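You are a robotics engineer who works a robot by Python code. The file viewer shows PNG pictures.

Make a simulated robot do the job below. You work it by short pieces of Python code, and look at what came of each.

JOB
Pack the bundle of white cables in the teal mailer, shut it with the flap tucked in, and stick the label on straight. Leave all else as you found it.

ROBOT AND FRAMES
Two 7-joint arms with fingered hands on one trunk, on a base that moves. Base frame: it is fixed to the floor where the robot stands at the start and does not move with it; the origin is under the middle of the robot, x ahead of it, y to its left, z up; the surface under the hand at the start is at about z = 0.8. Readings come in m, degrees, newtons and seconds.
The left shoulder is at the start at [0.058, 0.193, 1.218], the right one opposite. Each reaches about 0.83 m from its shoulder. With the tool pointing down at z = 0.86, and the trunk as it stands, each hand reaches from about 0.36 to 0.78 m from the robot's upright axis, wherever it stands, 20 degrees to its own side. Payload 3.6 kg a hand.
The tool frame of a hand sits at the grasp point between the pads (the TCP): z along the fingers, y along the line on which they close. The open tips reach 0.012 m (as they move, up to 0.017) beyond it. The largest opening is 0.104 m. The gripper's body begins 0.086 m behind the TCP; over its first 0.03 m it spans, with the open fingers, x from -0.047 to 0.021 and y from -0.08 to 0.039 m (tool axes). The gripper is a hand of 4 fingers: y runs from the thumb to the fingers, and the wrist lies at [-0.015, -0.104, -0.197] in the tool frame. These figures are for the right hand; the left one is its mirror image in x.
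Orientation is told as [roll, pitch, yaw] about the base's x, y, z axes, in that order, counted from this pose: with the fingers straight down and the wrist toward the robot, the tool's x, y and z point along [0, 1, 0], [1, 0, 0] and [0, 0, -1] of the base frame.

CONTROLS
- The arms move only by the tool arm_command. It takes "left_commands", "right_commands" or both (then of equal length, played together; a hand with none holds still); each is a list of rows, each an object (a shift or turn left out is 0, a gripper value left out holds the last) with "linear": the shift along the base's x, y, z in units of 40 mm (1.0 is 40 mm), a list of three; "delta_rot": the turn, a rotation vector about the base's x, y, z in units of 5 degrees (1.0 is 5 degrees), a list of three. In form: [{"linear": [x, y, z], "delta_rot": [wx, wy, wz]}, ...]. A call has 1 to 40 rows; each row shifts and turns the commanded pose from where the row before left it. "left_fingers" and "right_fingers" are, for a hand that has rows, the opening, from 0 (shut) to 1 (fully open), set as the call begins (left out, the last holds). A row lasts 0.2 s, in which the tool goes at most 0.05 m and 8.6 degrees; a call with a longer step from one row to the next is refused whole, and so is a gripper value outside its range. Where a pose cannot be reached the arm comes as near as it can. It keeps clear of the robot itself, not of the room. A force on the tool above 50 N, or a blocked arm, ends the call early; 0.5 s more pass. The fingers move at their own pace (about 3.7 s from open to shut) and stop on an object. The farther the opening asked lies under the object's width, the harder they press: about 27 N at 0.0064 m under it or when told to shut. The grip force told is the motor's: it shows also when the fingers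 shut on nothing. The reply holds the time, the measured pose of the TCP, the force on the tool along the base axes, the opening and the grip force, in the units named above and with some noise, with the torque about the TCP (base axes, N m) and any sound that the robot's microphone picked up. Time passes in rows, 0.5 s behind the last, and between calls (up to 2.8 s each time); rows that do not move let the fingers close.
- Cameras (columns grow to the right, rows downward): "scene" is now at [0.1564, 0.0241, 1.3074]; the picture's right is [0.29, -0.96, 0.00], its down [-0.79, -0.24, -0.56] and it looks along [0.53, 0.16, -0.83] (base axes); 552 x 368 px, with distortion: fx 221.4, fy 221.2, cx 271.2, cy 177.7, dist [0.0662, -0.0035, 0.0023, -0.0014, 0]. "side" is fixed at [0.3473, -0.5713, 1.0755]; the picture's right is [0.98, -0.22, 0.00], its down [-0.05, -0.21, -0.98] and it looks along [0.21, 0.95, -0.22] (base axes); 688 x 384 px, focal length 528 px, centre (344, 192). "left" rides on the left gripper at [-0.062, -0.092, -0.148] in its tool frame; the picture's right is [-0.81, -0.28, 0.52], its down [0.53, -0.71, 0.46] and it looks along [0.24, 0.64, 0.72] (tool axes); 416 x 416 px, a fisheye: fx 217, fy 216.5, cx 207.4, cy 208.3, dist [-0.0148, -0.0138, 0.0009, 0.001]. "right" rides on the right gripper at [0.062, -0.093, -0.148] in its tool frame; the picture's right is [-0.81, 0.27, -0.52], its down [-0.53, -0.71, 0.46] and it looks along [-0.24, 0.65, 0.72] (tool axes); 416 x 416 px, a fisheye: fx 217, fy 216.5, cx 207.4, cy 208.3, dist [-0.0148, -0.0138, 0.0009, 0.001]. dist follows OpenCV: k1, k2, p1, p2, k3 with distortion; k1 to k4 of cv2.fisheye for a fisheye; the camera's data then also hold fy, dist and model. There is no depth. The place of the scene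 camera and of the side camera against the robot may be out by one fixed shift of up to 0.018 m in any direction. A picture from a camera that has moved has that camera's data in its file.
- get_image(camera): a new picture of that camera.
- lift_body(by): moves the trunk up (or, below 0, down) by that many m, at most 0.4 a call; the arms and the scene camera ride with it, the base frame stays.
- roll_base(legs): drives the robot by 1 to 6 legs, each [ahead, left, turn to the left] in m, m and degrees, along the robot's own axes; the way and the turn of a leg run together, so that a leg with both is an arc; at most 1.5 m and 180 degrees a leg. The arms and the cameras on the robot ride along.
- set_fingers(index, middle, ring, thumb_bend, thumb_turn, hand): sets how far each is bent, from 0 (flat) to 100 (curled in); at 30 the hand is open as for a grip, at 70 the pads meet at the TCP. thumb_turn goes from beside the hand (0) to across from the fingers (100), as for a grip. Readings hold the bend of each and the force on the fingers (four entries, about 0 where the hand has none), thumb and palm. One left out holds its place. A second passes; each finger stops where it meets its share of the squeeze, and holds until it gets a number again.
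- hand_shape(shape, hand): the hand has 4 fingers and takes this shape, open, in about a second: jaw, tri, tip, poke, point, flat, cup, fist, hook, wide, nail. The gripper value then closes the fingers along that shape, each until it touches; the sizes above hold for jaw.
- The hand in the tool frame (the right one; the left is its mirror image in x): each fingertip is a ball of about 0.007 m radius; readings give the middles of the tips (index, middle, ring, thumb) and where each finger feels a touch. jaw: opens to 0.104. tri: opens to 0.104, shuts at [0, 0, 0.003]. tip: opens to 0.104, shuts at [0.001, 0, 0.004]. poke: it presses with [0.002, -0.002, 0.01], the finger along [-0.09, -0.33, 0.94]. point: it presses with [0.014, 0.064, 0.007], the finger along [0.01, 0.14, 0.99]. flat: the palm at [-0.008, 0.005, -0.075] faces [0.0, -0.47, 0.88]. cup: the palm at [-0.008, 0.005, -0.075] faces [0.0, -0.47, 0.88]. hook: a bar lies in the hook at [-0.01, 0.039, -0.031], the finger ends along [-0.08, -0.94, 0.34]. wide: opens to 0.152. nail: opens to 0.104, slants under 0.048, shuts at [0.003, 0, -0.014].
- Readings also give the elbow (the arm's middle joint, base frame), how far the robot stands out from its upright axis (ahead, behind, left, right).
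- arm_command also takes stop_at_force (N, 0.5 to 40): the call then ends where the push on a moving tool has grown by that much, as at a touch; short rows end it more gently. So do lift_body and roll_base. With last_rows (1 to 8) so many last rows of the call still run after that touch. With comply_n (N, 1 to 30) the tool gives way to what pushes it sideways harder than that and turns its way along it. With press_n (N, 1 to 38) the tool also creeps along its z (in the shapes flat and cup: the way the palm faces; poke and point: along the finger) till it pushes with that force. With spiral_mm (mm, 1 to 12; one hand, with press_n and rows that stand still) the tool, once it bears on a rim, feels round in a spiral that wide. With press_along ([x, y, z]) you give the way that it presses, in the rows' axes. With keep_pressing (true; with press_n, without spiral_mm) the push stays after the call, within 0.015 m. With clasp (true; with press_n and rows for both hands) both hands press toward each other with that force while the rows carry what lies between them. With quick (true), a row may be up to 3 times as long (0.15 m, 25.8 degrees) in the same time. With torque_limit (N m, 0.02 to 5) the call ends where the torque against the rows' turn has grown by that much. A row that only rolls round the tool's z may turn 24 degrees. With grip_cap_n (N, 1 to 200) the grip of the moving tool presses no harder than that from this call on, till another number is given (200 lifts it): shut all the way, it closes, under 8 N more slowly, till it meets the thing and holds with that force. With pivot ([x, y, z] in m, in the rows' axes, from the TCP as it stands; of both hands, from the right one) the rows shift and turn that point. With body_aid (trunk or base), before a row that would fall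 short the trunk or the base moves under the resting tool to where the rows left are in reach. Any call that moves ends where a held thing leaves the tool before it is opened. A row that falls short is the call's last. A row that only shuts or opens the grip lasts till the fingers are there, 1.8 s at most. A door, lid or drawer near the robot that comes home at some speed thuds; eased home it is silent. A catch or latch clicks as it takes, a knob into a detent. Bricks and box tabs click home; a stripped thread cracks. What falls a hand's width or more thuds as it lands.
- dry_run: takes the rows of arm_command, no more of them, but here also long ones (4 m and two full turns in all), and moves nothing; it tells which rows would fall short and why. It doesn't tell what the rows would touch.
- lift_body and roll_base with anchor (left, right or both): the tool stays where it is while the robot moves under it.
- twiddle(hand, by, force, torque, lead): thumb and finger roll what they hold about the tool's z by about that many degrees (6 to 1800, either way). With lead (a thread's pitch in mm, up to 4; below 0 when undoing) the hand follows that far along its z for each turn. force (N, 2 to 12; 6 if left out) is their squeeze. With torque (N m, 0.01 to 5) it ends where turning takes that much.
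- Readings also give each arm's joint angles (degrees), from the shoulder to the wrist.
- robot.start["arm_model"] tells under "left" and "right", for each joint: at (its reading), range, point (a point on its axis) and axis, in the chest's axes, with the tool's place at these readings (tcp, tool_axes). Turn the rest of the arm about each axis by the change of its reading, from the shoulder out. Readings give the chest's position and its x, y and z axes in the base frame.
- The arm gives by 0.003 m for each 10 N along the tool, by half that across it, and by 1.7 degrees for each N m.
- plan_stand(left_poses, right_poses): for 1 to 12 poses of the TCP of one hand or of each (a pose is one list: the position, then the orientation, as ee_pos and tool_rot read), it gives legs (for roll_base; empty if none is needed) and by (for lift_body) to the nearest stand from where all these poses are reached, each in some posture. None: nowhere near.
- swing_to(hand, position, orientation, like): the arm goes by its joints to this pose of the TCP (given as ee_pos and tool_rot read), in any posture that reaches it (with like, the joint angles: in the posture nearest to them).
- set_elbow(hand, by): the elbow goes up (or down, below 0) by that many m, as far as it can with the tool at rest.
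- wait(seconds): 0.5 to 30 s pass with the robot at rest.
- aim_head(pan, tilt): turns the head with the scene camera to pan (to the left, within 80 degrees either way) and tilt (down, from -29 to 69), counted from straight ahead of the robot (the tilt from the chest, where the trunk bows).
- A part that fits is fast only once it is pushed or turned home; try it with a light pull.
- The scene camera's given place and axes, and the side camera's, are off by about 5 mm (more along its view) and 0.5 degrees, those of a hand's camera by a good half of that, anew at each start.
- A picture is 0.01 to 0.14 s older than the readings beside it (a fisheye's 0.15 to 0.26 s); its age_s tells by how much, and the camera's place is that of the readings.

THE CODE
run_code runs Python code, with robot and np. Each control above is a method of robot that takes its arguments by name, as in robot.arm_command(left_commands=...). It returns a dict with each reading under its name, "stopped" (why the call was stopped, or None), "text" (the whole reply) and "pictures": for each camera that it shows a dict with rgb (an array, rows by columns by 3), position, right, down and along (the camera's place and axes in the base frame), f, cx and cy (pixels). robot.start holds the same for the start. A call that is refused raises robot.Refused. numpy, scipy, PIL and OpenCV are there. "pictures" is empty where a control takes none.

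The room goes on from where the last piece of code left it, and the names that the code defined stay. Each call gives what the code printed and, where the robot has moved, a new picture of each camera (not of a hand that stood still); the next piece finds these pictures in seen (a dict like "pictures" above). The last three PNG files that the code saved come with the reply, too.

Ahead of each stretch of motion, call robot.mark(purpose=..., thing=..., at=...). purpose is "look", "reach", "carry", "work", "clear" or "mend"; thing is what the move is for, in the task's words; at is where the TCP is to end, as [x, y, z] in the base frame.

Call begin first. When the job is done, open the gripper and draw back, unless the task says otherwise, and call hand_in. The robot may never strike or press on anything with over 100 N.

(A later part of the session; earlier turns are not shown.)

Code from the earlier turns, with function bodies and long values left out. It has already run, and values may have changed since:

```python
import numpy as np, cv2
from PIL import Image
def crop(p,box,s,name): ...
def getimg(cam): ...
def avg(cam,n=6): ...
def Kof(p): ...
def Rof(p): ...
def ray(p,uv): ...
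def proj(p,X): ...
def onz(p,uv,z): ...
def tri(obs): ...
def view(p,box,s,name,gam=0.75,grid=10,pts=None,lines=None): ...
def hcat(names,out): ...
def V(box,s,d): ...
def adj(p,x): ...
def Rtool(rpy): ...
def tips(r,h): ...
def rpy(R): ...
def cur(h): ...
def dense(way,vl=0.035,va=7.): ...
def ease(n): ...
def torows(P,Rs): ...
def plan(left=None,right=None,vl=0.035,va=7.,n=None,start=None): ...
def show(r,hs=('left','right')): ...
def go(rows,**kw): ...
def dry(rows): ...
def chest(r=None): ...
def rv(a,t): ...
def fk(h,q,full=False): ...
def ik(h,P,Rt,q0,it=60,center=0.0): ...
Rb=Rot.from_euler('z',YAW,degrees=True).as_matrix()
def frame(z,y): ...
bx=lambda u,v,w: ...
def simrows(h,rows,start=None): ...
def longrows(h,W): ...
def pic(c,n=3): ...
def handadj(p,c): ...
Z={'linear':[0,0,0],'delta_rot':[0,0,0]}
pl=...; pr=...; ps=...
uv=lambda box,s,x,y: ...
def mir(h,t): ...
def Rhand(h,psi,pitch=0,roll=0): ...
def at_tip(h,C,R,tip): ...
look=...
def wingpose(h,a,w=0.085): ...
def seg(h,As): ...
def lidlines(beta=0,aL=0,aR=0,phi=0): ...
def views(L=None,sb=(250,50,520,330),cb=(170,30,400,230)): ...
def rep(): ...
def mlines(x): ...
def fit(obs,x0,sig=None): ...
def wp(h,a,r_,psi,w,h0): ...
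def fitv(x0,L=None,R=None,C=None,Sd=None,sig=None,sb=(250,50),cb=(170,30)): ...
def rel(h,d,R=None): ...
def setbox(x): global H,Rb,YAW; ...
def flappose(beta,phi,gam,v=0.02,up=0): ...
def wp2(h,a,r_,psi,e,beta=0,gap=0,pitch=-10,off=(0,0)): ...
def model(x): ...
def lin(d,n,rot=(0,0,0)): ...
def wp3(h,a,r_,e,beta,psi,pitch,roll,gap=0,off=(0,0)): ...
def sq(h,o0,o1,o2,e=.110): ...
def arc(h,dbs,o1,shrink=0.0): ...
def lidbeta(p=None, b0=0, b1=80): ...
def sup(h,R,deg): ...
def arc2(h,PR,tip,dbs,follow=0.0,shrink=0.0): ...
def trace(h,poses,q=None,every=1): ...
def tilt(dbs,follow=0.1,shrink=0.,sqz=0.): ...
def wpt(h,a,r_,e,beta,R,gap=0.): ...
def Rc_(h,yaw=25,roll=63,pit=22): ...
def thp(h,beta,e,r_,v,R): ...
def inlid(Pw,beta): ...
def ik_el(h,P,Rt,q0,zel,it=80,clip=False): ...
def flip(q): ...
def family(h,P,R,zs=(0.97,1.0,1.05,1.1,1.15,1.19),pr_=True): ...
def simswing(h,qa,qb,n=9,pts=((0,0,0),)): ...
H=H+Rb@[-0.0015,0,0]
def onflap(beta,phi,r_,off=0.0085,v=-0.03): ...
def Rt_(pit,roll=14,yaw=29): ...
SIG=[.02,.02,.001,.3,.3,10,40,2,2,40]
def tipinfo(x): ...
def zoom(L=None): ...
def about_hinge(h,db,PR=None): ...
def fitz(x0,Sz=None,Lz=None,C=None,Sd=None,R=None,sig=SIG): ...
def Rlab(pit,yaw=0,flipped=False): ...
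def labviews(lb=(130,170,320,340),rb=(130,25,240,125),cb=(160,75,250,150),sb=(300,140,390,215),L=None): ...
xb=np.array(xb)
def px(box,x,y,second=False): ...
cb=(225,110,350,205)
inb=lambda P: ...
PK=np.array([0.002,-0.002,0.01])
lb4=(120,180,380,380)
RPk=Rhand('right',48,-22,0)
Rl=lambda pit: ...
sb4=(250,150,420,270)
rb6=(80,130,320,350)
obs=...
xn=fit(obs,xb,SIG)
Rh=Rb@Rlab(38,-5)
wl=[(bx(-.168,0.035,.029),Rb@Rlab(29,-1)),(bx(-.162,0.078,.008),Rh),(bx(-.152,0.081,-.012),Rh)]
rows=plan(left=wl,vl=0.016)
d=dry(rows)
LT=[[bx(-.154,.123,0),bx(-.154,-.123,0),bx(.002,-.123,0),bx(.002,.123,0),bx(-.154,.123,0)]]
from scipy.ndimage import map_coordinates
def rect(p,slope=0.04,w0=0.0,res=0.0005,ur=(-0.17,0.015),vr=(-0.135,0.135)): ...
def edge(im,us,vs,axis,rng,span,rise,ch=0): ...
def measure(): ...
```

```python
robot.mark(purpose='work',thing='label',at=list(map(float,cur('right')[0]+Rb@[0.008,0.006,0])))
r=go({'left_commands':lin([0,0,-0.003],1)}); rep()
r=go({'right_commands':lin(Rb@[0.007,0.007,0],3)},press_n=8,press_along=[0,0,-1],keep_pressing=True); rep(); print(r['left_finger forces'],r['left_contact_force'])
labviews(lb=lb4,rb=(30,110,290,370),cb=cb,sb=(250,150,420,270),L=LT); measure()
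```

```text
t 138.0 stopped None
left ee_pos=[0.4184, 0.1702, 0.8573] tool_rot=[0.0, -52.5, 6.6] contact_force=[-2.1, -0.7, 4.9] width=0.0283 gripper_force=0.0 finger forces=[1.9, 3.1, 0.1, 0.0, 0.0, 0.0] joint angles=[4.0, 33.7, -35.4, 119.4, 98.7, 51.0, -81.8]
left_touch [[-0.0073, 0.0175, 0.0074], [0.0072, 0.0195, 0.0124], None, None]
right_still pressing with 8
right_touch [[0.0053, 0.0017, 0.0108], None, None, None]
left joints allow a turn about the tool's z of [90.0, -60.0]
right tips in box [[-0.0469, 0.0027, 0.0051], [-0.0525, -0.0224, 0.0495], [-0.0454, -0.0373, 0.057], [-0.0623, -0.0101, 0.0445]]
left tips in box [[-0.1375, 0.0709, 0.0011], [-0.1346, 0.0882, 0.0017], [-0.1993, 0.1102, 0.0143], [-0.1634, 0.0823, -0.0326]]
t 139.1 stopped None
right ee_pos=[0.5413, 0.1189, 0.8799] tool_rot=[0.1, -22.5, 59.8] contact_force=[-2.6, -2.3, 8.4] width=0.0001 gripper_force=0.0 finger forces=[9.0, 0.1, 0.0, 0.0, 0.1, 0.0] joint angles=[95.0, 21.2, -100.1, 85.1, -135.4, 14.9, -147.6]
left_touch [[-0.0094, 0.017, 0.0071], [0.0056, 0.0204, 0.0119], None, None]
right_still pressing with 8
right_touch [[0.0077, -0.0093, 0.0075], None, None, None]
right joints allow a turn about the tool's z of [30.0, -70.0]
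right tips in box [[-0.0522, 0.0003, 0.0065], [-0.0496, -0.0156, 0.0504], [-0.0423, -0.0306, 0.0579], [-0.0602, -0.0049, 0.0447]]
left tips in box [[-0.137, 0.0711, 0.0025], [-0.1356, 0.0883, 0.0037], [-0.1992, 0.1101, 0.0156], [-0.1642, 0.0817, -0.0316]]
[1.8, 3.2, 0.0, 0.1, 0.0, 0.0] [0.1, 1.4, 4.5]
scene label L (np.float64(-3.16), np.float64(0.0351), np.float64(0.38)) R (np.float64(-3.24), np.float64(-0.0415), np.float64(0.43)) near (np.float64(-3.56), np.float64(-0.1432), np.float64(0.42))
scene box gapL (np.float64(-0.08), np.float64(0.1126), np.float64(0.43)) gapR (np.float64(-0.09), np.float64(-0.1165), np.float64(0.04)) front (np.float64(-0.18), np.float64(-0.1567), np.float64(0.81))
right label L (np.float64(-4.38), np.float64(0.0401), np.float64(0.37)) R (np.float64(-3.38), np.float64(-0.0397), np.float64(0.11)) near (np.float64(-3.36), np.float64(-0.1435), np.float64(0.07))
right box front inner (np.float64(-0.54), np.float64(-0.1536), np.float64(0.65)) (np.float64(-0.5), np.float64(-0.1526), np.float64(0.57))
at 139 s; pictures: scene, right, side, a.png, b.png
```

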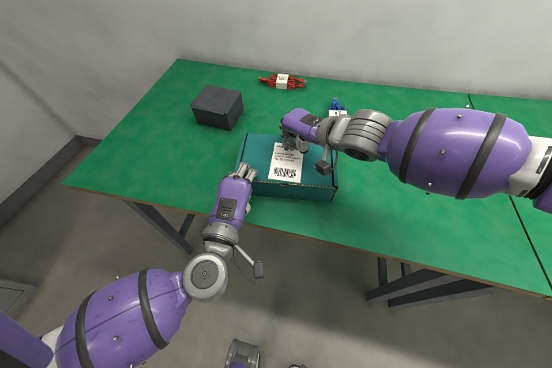

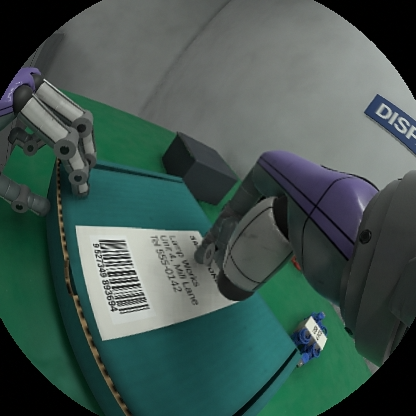

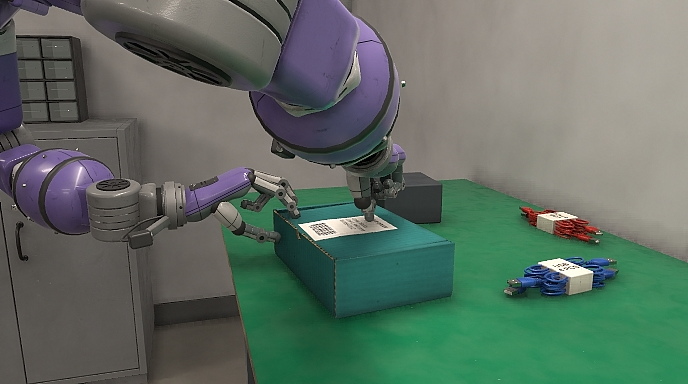

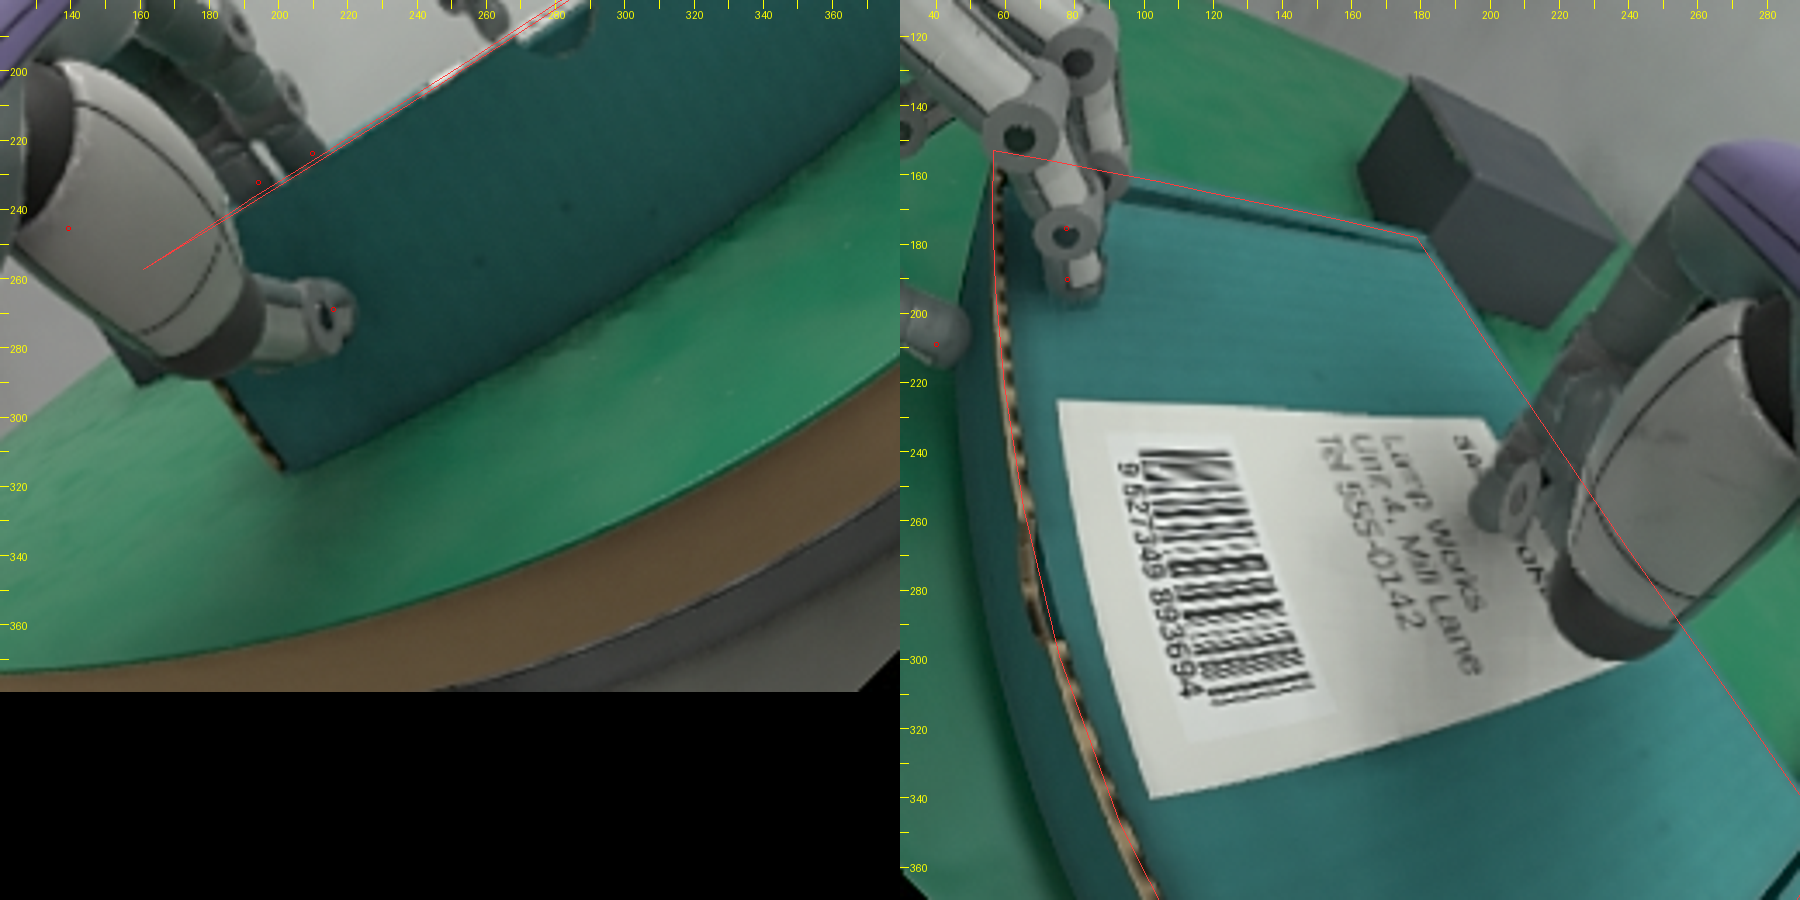

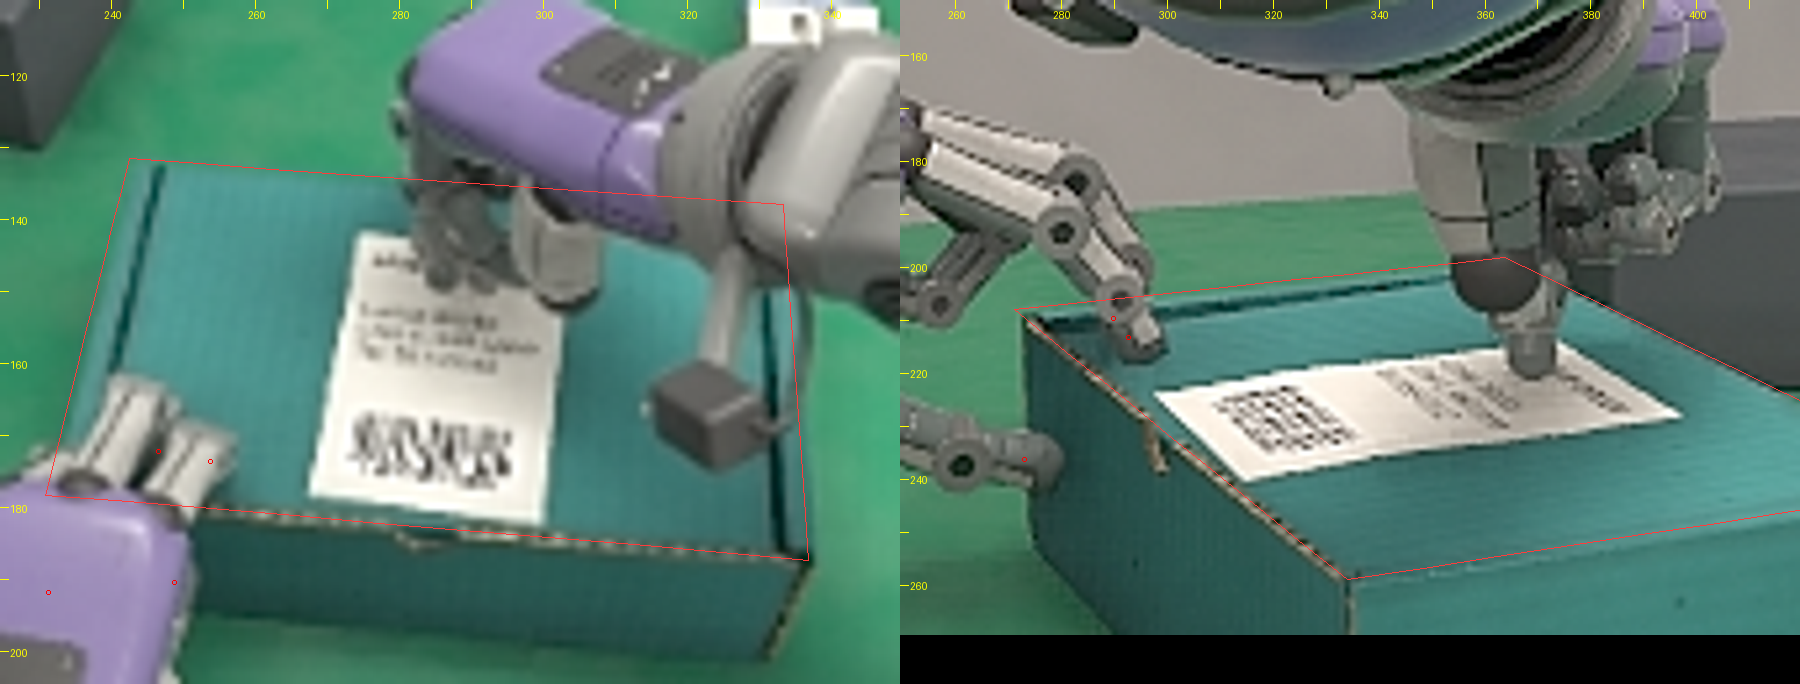

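```python
wr=[rel('right',(-0.012,-0.006,0.012)),at_tip('right',(-0.11,0.004,0.010),RPk,PK),at_tip('right',(-0.128,0.004,-0.0055),RPk,PK)]
rows=plan(right=wr,vl=0.022); d=dry(rows)
if 'every row' in d['text']:
    robot.mark(purpose='work',thing='label',at=list(map(float,wr[-1][0]+Rb@[0,-0.016,0])))
    r=go(rows); rep()
    if r['stopped'] is None:
        r=go({'right_commands':[Z]*2+lin(Rb@[0.0,-0.016,0],4)},press_n=7,press_along=[0,0,-1],keep_pressing=True); rep(); print(r['left_finger forces'],r['left_contact_force'])
labviews(lb=lb4,rb=(80,110,340,370),cb=cb,sb=(250,150,420,270),L=LT); measure()
```

```text
7 rows: every row is in reach
right fingertips at the last pose, as now bent (base frame): [[0.452, 0.089, 0.868], [0.458, 0.074, 0.912], [0.468, 0.06, 0.919], [0.446, 0.082, 0.906]]
t 141.0 stopped None
right ee_pos=[0.4616, 0.0956, 0.8761] tool_rot=[0.0, -22.5, 59.1] contact_force=[2.8, -1.7, 7.8] width=0.0001 gripper_force=0.1 finger forces=[8.3, 0.0, 0.1, 0.1, 0.1, 0.0] joint angles=[81.9, 31.3, -89.4, 106.3, -153.9, 28.6, -140.7]
left_touch [[-0.0087, 0.0158, 0.0083], [0.0071, 0.0201, 0.0125], None, [0.0008, -0.0183, 0.0091]]
right_touch [[0.0048, 0.0047, 0.0117], None, None, None]
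right joints allow a turn about the tool's z of [10.0, -80.0]
right tips in box [[-0.1245, 0.0034, 0.0019], [-0.1326, -0.0225, 0.0466], [-0.1256, -0.0375, 0.0542], [-0.1421, -0.0104, 0.041]]
left tips in box [[-0.1369, 0.0707, 0.0016], [-0.1355, 0.088, 0.0028], [-0.1991, 0.1097, 0.0147], [-0.164, 0.0813, -0.0325]]
t 142.6 stopped None
right ee_pos=[0.4629, 0.0837, 0.876] tool_rot=[0.3, -22.5, 59.0] contact_force=[0.0, 1.8, 6.9] width=0.0001 gripper_force=0.0 finger forces=[5.9, 0.0, 0.1, 0.1, 0.0, 0.0] joint angles=[82.7, 33.5, -90.2, 106.9, -152.5, 26.7, -141.5]
left_touch [[-0.0092, 0.016, 0.0077], [0.0062, 0.0196, 0.0113], None, [0.0009, -0.018, 0.0087]]
right_still pressing with 7
right_touch [[0.0037, 0.0027, 0.0098], None, None, None]
right joints allow a turn about the tool's z of [20.0, -80.0]
right tips in box [[-0.1267, -0.0105, 0.0019], [-0.1336, -0.0346, 0.0465], [-0.1265, -0.0496, 0.054], [-0.1431, -0.0224, 0.0409]]
left tips in box [[-0.1368, 0.071, 0.0015], [-0.1355, 0.0883, 0.0027], [-0.1991, 0.11, 0.0146], [-0.1639, 0.0816, -0.0326]]
[0.8, 6.4, 0.0, 0.0, 0.5, 0.0] [0.8, -0.6, 7.5]
code99:13: RuntimeWarning: invalid value encountered in scalar divide
  g=np.gradient(I[i,j])*rise; g=np.maximum(g-0.35*g.max(),0); out.append((a[i],(g*b[j]).sum()/g.sum()))
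scene label L (np.float64(-2.96), np.float64(0.0351), np.float64(0.38)) R (np.float64(nan), np.float64(nan), np.float64(nan)) near (np.float64(-3.71), np.float64(-0.1434), np.float64(0.38))
scene box gapL (np.float64(0.01), np.float64(0.1125), np.float64(0.44)) gapR (np.float64(-21.01), np.float64(-0.1081), np.float64(7.62)) front (np.float64(-0.22), np.float64(-0.1565), np.float64(1.23))
right label L (np.float64(-2.49), np.float64(0.0386), np.float64(1.37)) R (np.float64(-6.5), np.float64(-0.0394), np.float64(5.74)) near (np.float64(-3.28), np.float64(-0.1412), np.float64(0.14))
right box front inner (np.float64(-0.6), np.float64(-0.1532), np.float64(0.63)) (np.float64(-0.46), np.float64(-0.152), np.float64(0.72))
at 143 s; pictures: scene, right, side, a.png, b.png
```

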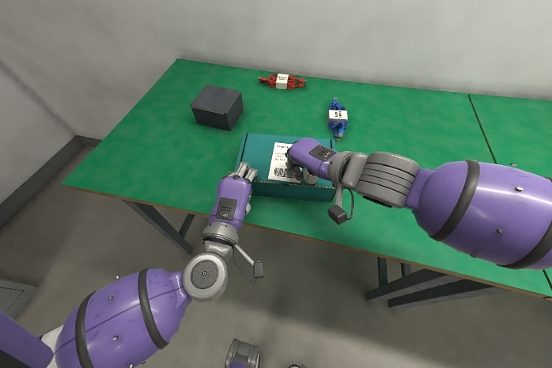

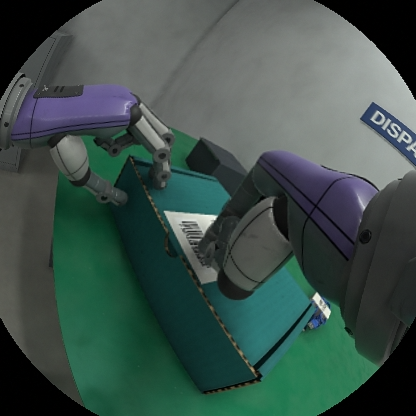

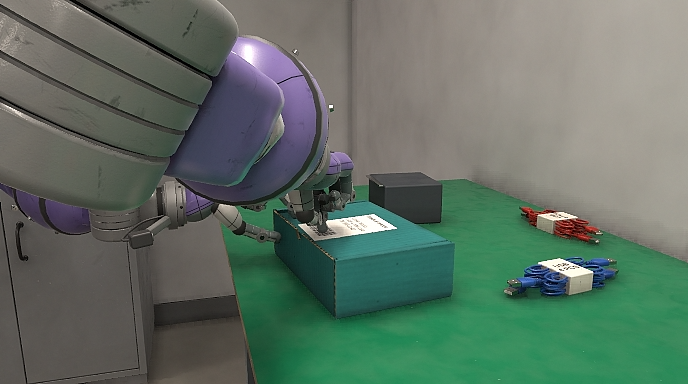

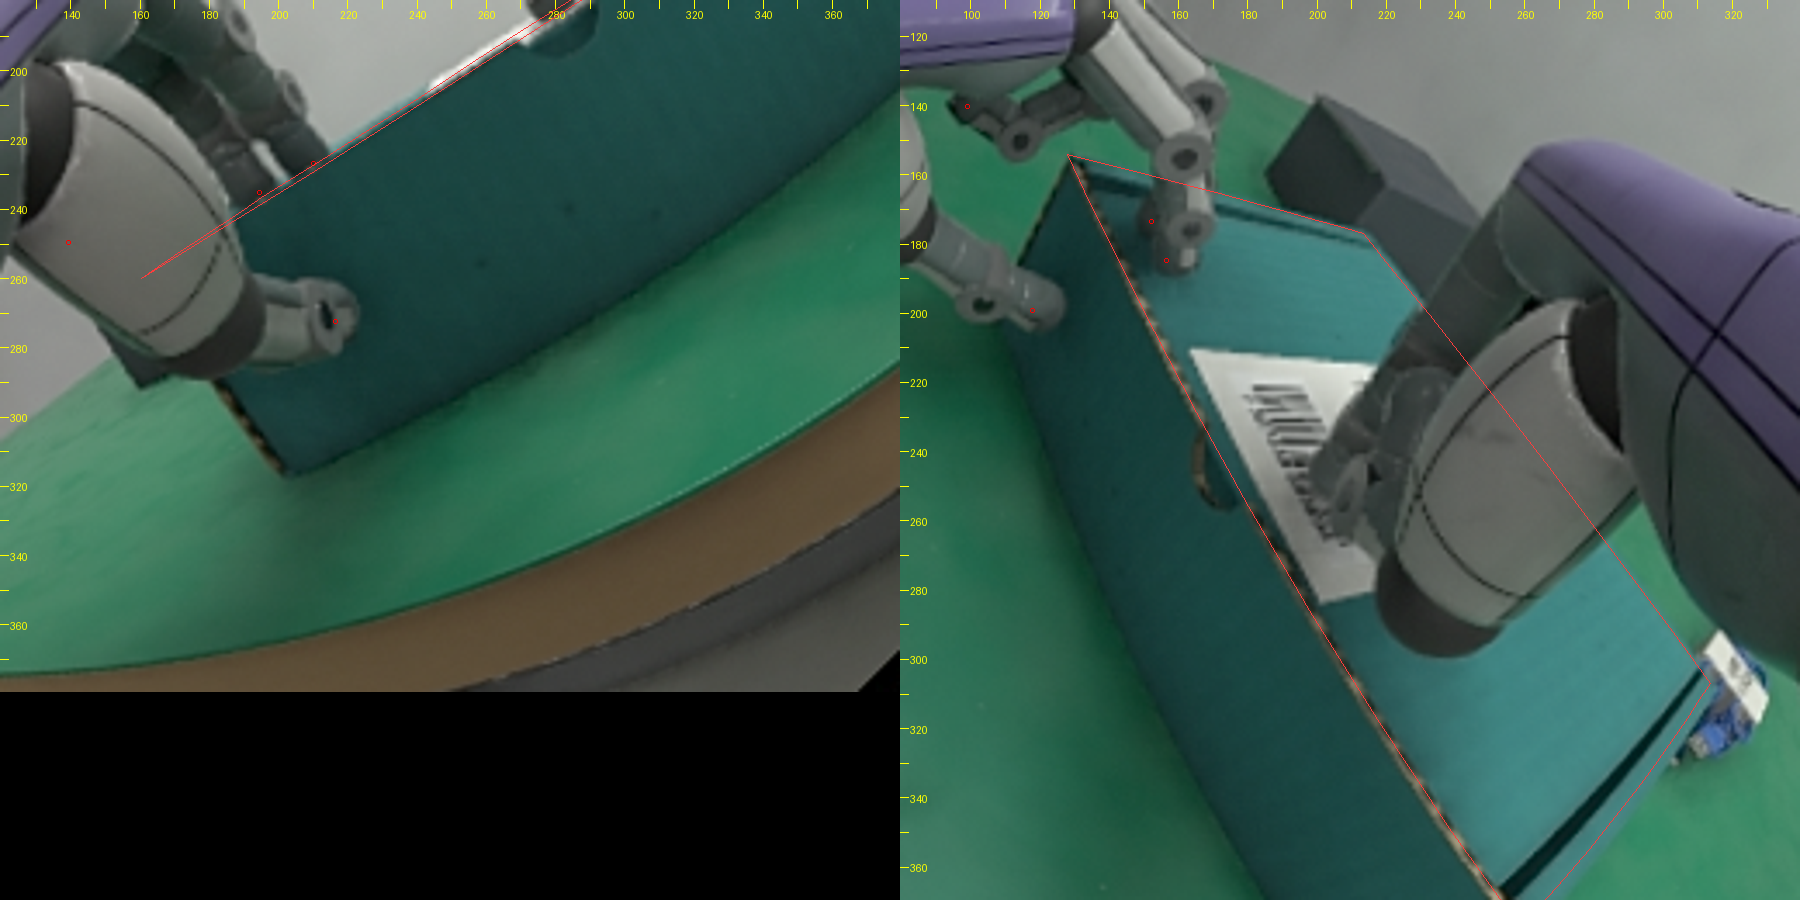

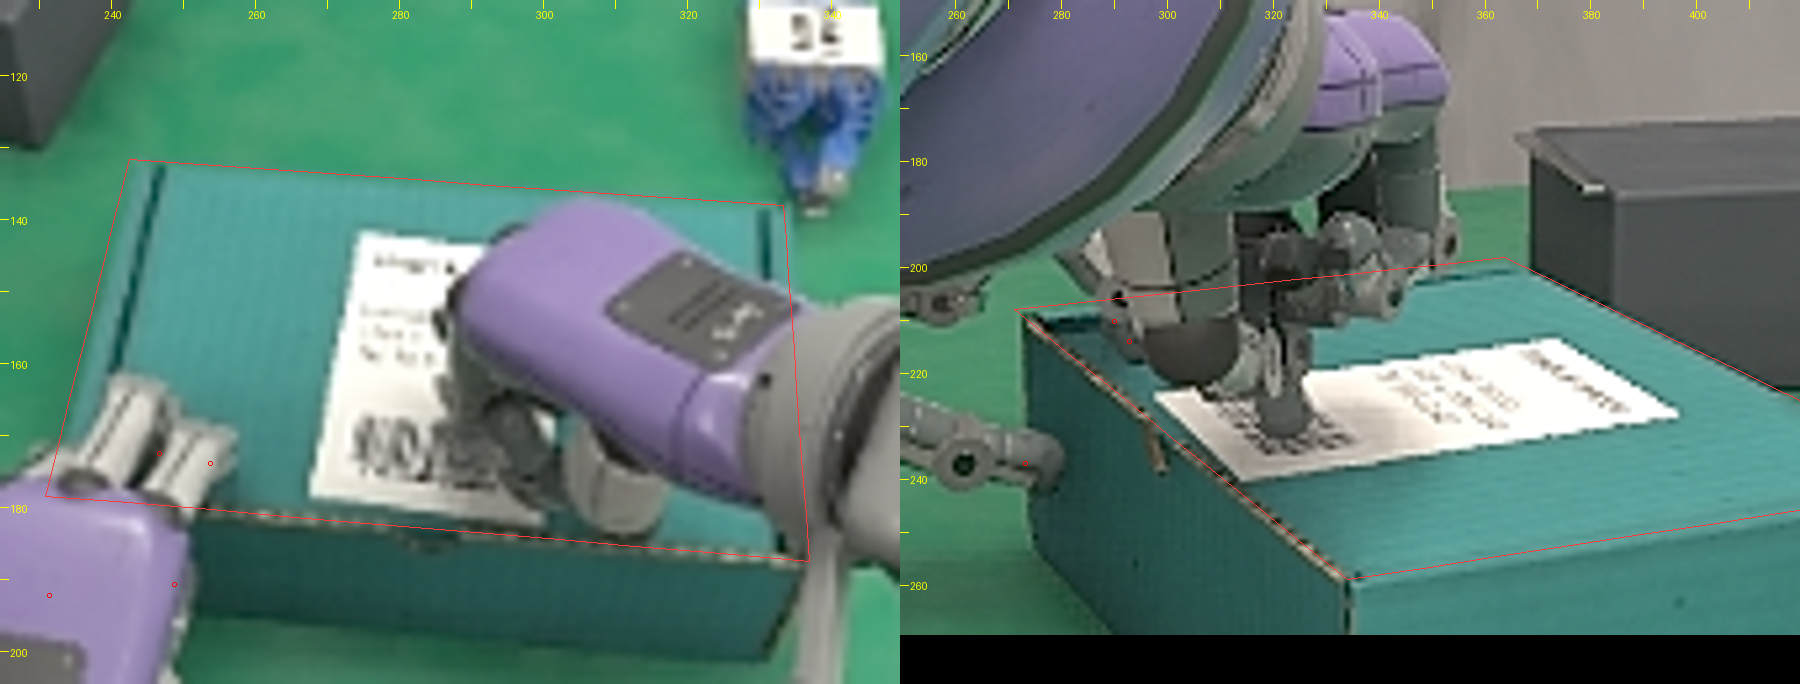

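```python
pts=np.array([(-.127,-.0105),(-.134,-.022),(-.031,-.021),(-.031,.001),(-.134,.0),(-.129,.029),(-.031,.027)])
rws=[]
for a_,b_ in zip(pts[:-1],pts[1:]):
    dd=b_-a_; n=max(1,int(np.ceil(np.linalg.norm(dd)/0.0135)))
    rws+=lin(Rb@[dd[0],dd[1],0.04*dd[0]],n)
rows={'right_commands':rws+[Z]}; d=dry(rows)
if 'every row' in d['text']:
    robot.mark(purpose='work',thing='label',at=list(map(float,simrows('right',rows)[-1][0])))
    r=go(rows,press_n=7,press_along=[0,0,-1]); rep(); print(r['left_finger forces'],r['left_contact_force'])
labviews(lb=lb4,rb=(30,130,300,400),cb=cb,sb=(250,150,420,270),L=LT); measure()
```

```text
31 rows: every row is in reach
right fingertips at the last pose, as now bent (base frame): [[0.55, 0.138, 0.873], [0.548, 0.113, 0.918], [0.559, 0.1, 0.925], [0.537, 0.124, 0.913]]
t 149.3 stopped None
right ee_pos=[0.5496, 0.1362, 0.878] tool_rot=[0.1, -22.2, 59.4] contact_force=[-1.1, 0.2, 4.8] width=0.0001 gripper_force=0.0 finger forces=[4.9, 0.0, 0.0, 0.1, 0.0, 0.0] joint angles=[94.8, 17.6, -99.5, 81.2, -133.5, 15.5, -149.1]
left_touch [[-0.0079, 0.0164, 0.0077], [0.0071, 0.0189, 0.0109], None, [-0.0001, -0.0181, 0.0091]]
right_touch [[0.0023, 0.0018, 0.0086], None, None, None]
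right joints allow a turn about the tool's z of [30.0, -70.0]
right tips in box [[-0.0288, 0.0258, 0.0044], [-0.038, -0.0001, 0.0486], [-0.0309, -0.0151, 0.0562], [-0.0476, 0.0119, 0.043]]
left tips in box [[-0.1372, 0.0698, 0.0006], [-0.1362, 0.0882, 0.0013], [-0.1997, 0.1096, 0.0148], [-0.1645, 0.0812, -0.0324]]
[0.8, 6.6, 0.0, 0.2, 0.5, 0.1] [-0.5, -0.7, 7.7]
scene label L (np.float64(-4.39), np.float64(0.0345), np.float64(0.35)) R (np.float64(-4.52), np.float64(-0.0418), np.float64(0.38)) near (np.float64(-4.11), np.float64(-0.1457), np.float64(0.39))
scene box gapL (np.float64(-1.38), np.float64(0.1111), np.float64(0.45)) gapR (np.float64(-3.05), np.float64(-0.1161), np.float64(0.03)) front (np.float64(-0.75), np.float64(-0.1578), np.float64(1.9))
right label L (np.float64(-4.64), np.float64(0.0409), np.float64(0.14)) R (np.float64(-2.25), np.float64(-0.0389), np.float64(1.56)) near (np.float64(-0.71), np.float64(-0.1442), np.float64(2.24))
right box front inner (np.float64(nan), np.float64(nan), np.float64(nan)) (np.float64(-0.5), np.float64(-0.1525), np.float64(0.82))
at 149 s; pictures: scene, right, side, a.png, b.png
```

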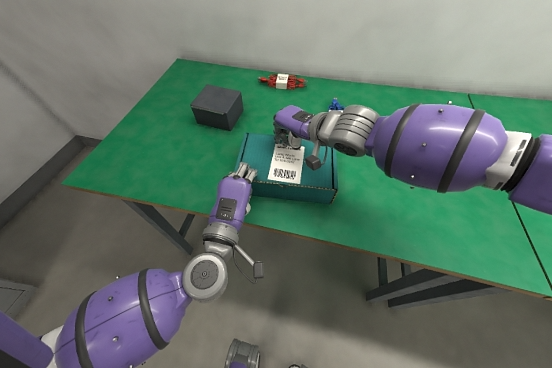

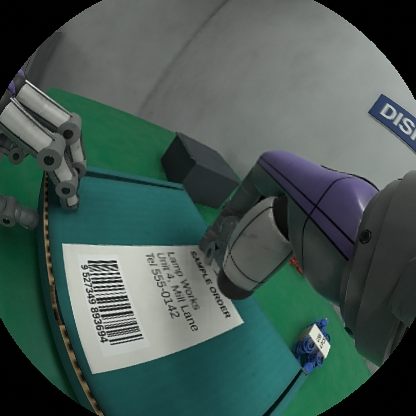

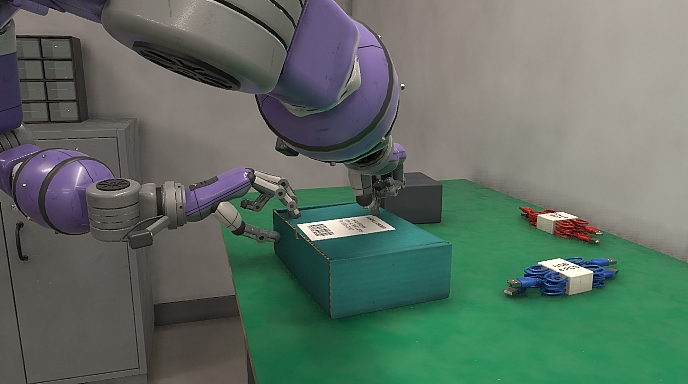

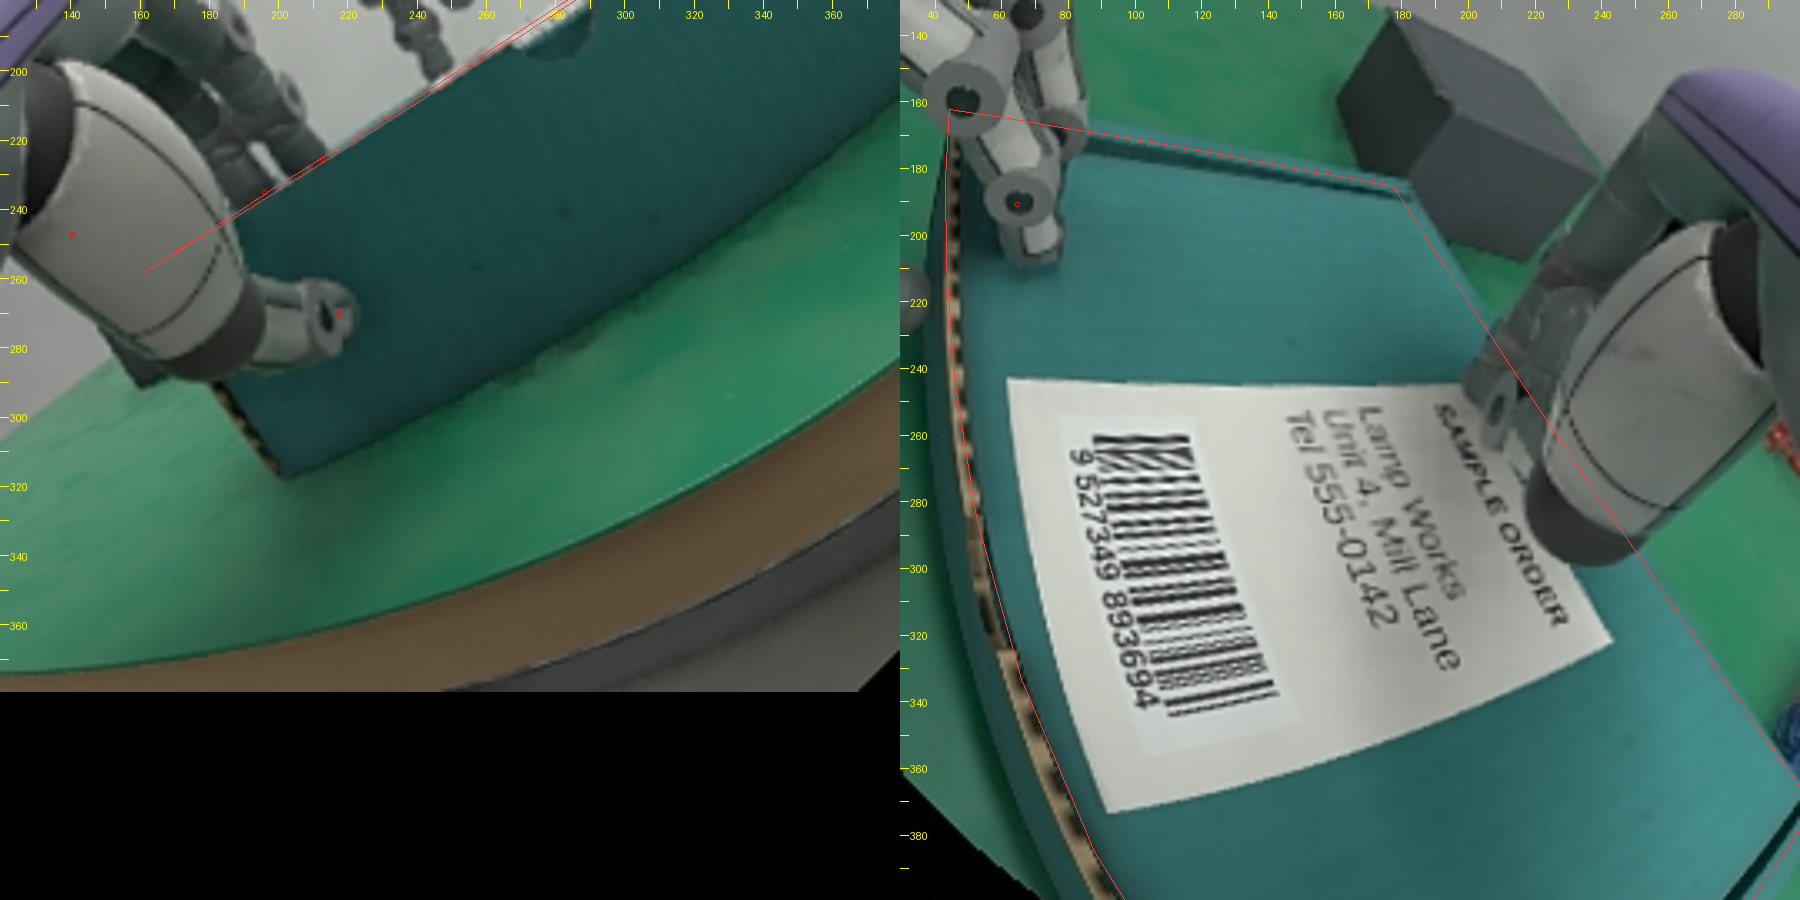

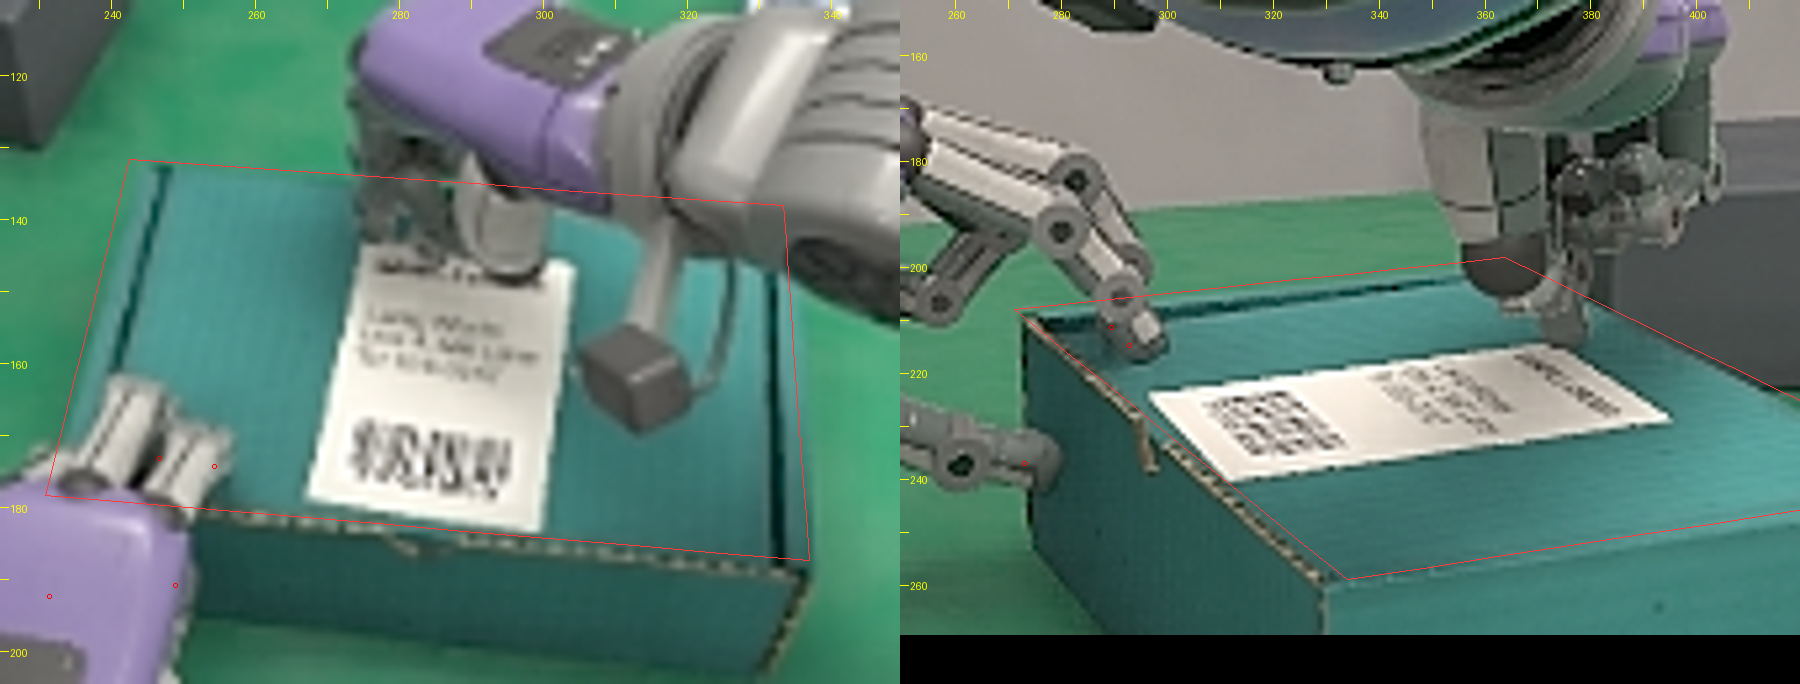

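```python
wl=[rel('left',(-0.010,0.003,0.025)),(bx(-.21,0.17,0.14),Rb@Rlab(42,-11))]
wr=[rel('right',(-0.002,-0.003,0.025)),rel('right',(-0.10,-0.20,0.13),Rhand('right',36,-14,0))]
rows=plan(left=wl,right=wr,vl=0.03); d=dry(rows)
if 'every row' in d['text']:
    robot.mark(purpose='clear',thing='teal mailer',at=list(map(float,wr[-1][0])))
    r=go(rows,left_fingers=1.0,right_fingers=1.0); rep(); print(r['right_shape'],r['right_width'])
look()
view(pc,(170,50,370,215),8,'a.png',gam=0.9); view(ps,(250,160,640,330),4.5,'b.png',gam=0.9)
```

```text
11 rows: left hand would fall short: row 7, 8, 9, 10, 11 (row 7: joint 4 at its end (1 is at the shoulder); short by 0.015 m and 1.0 degrees; the last pose is in reach with the trunk moved by -0.4 m; with body_aid the robot looks for a place from which the rows are in reach)
left fingertips at the last pose, as now bent (base frame): [[0.363, 0.238, 1.021], [0.362, 0.256, 1.021], [0.299, 0.271, 1.041], [0.332, 0.247, 0.99]]
right fingertips at the last pose, as now bent (base frame): [[0.493, -0.077, 1.002], [0.489, -0.097, 1.049], [0.498, -0.111, 1.057], [0.48, -0.085, 1.043]]
at 149 s; pictures: scene, side, a.png, b.png
```

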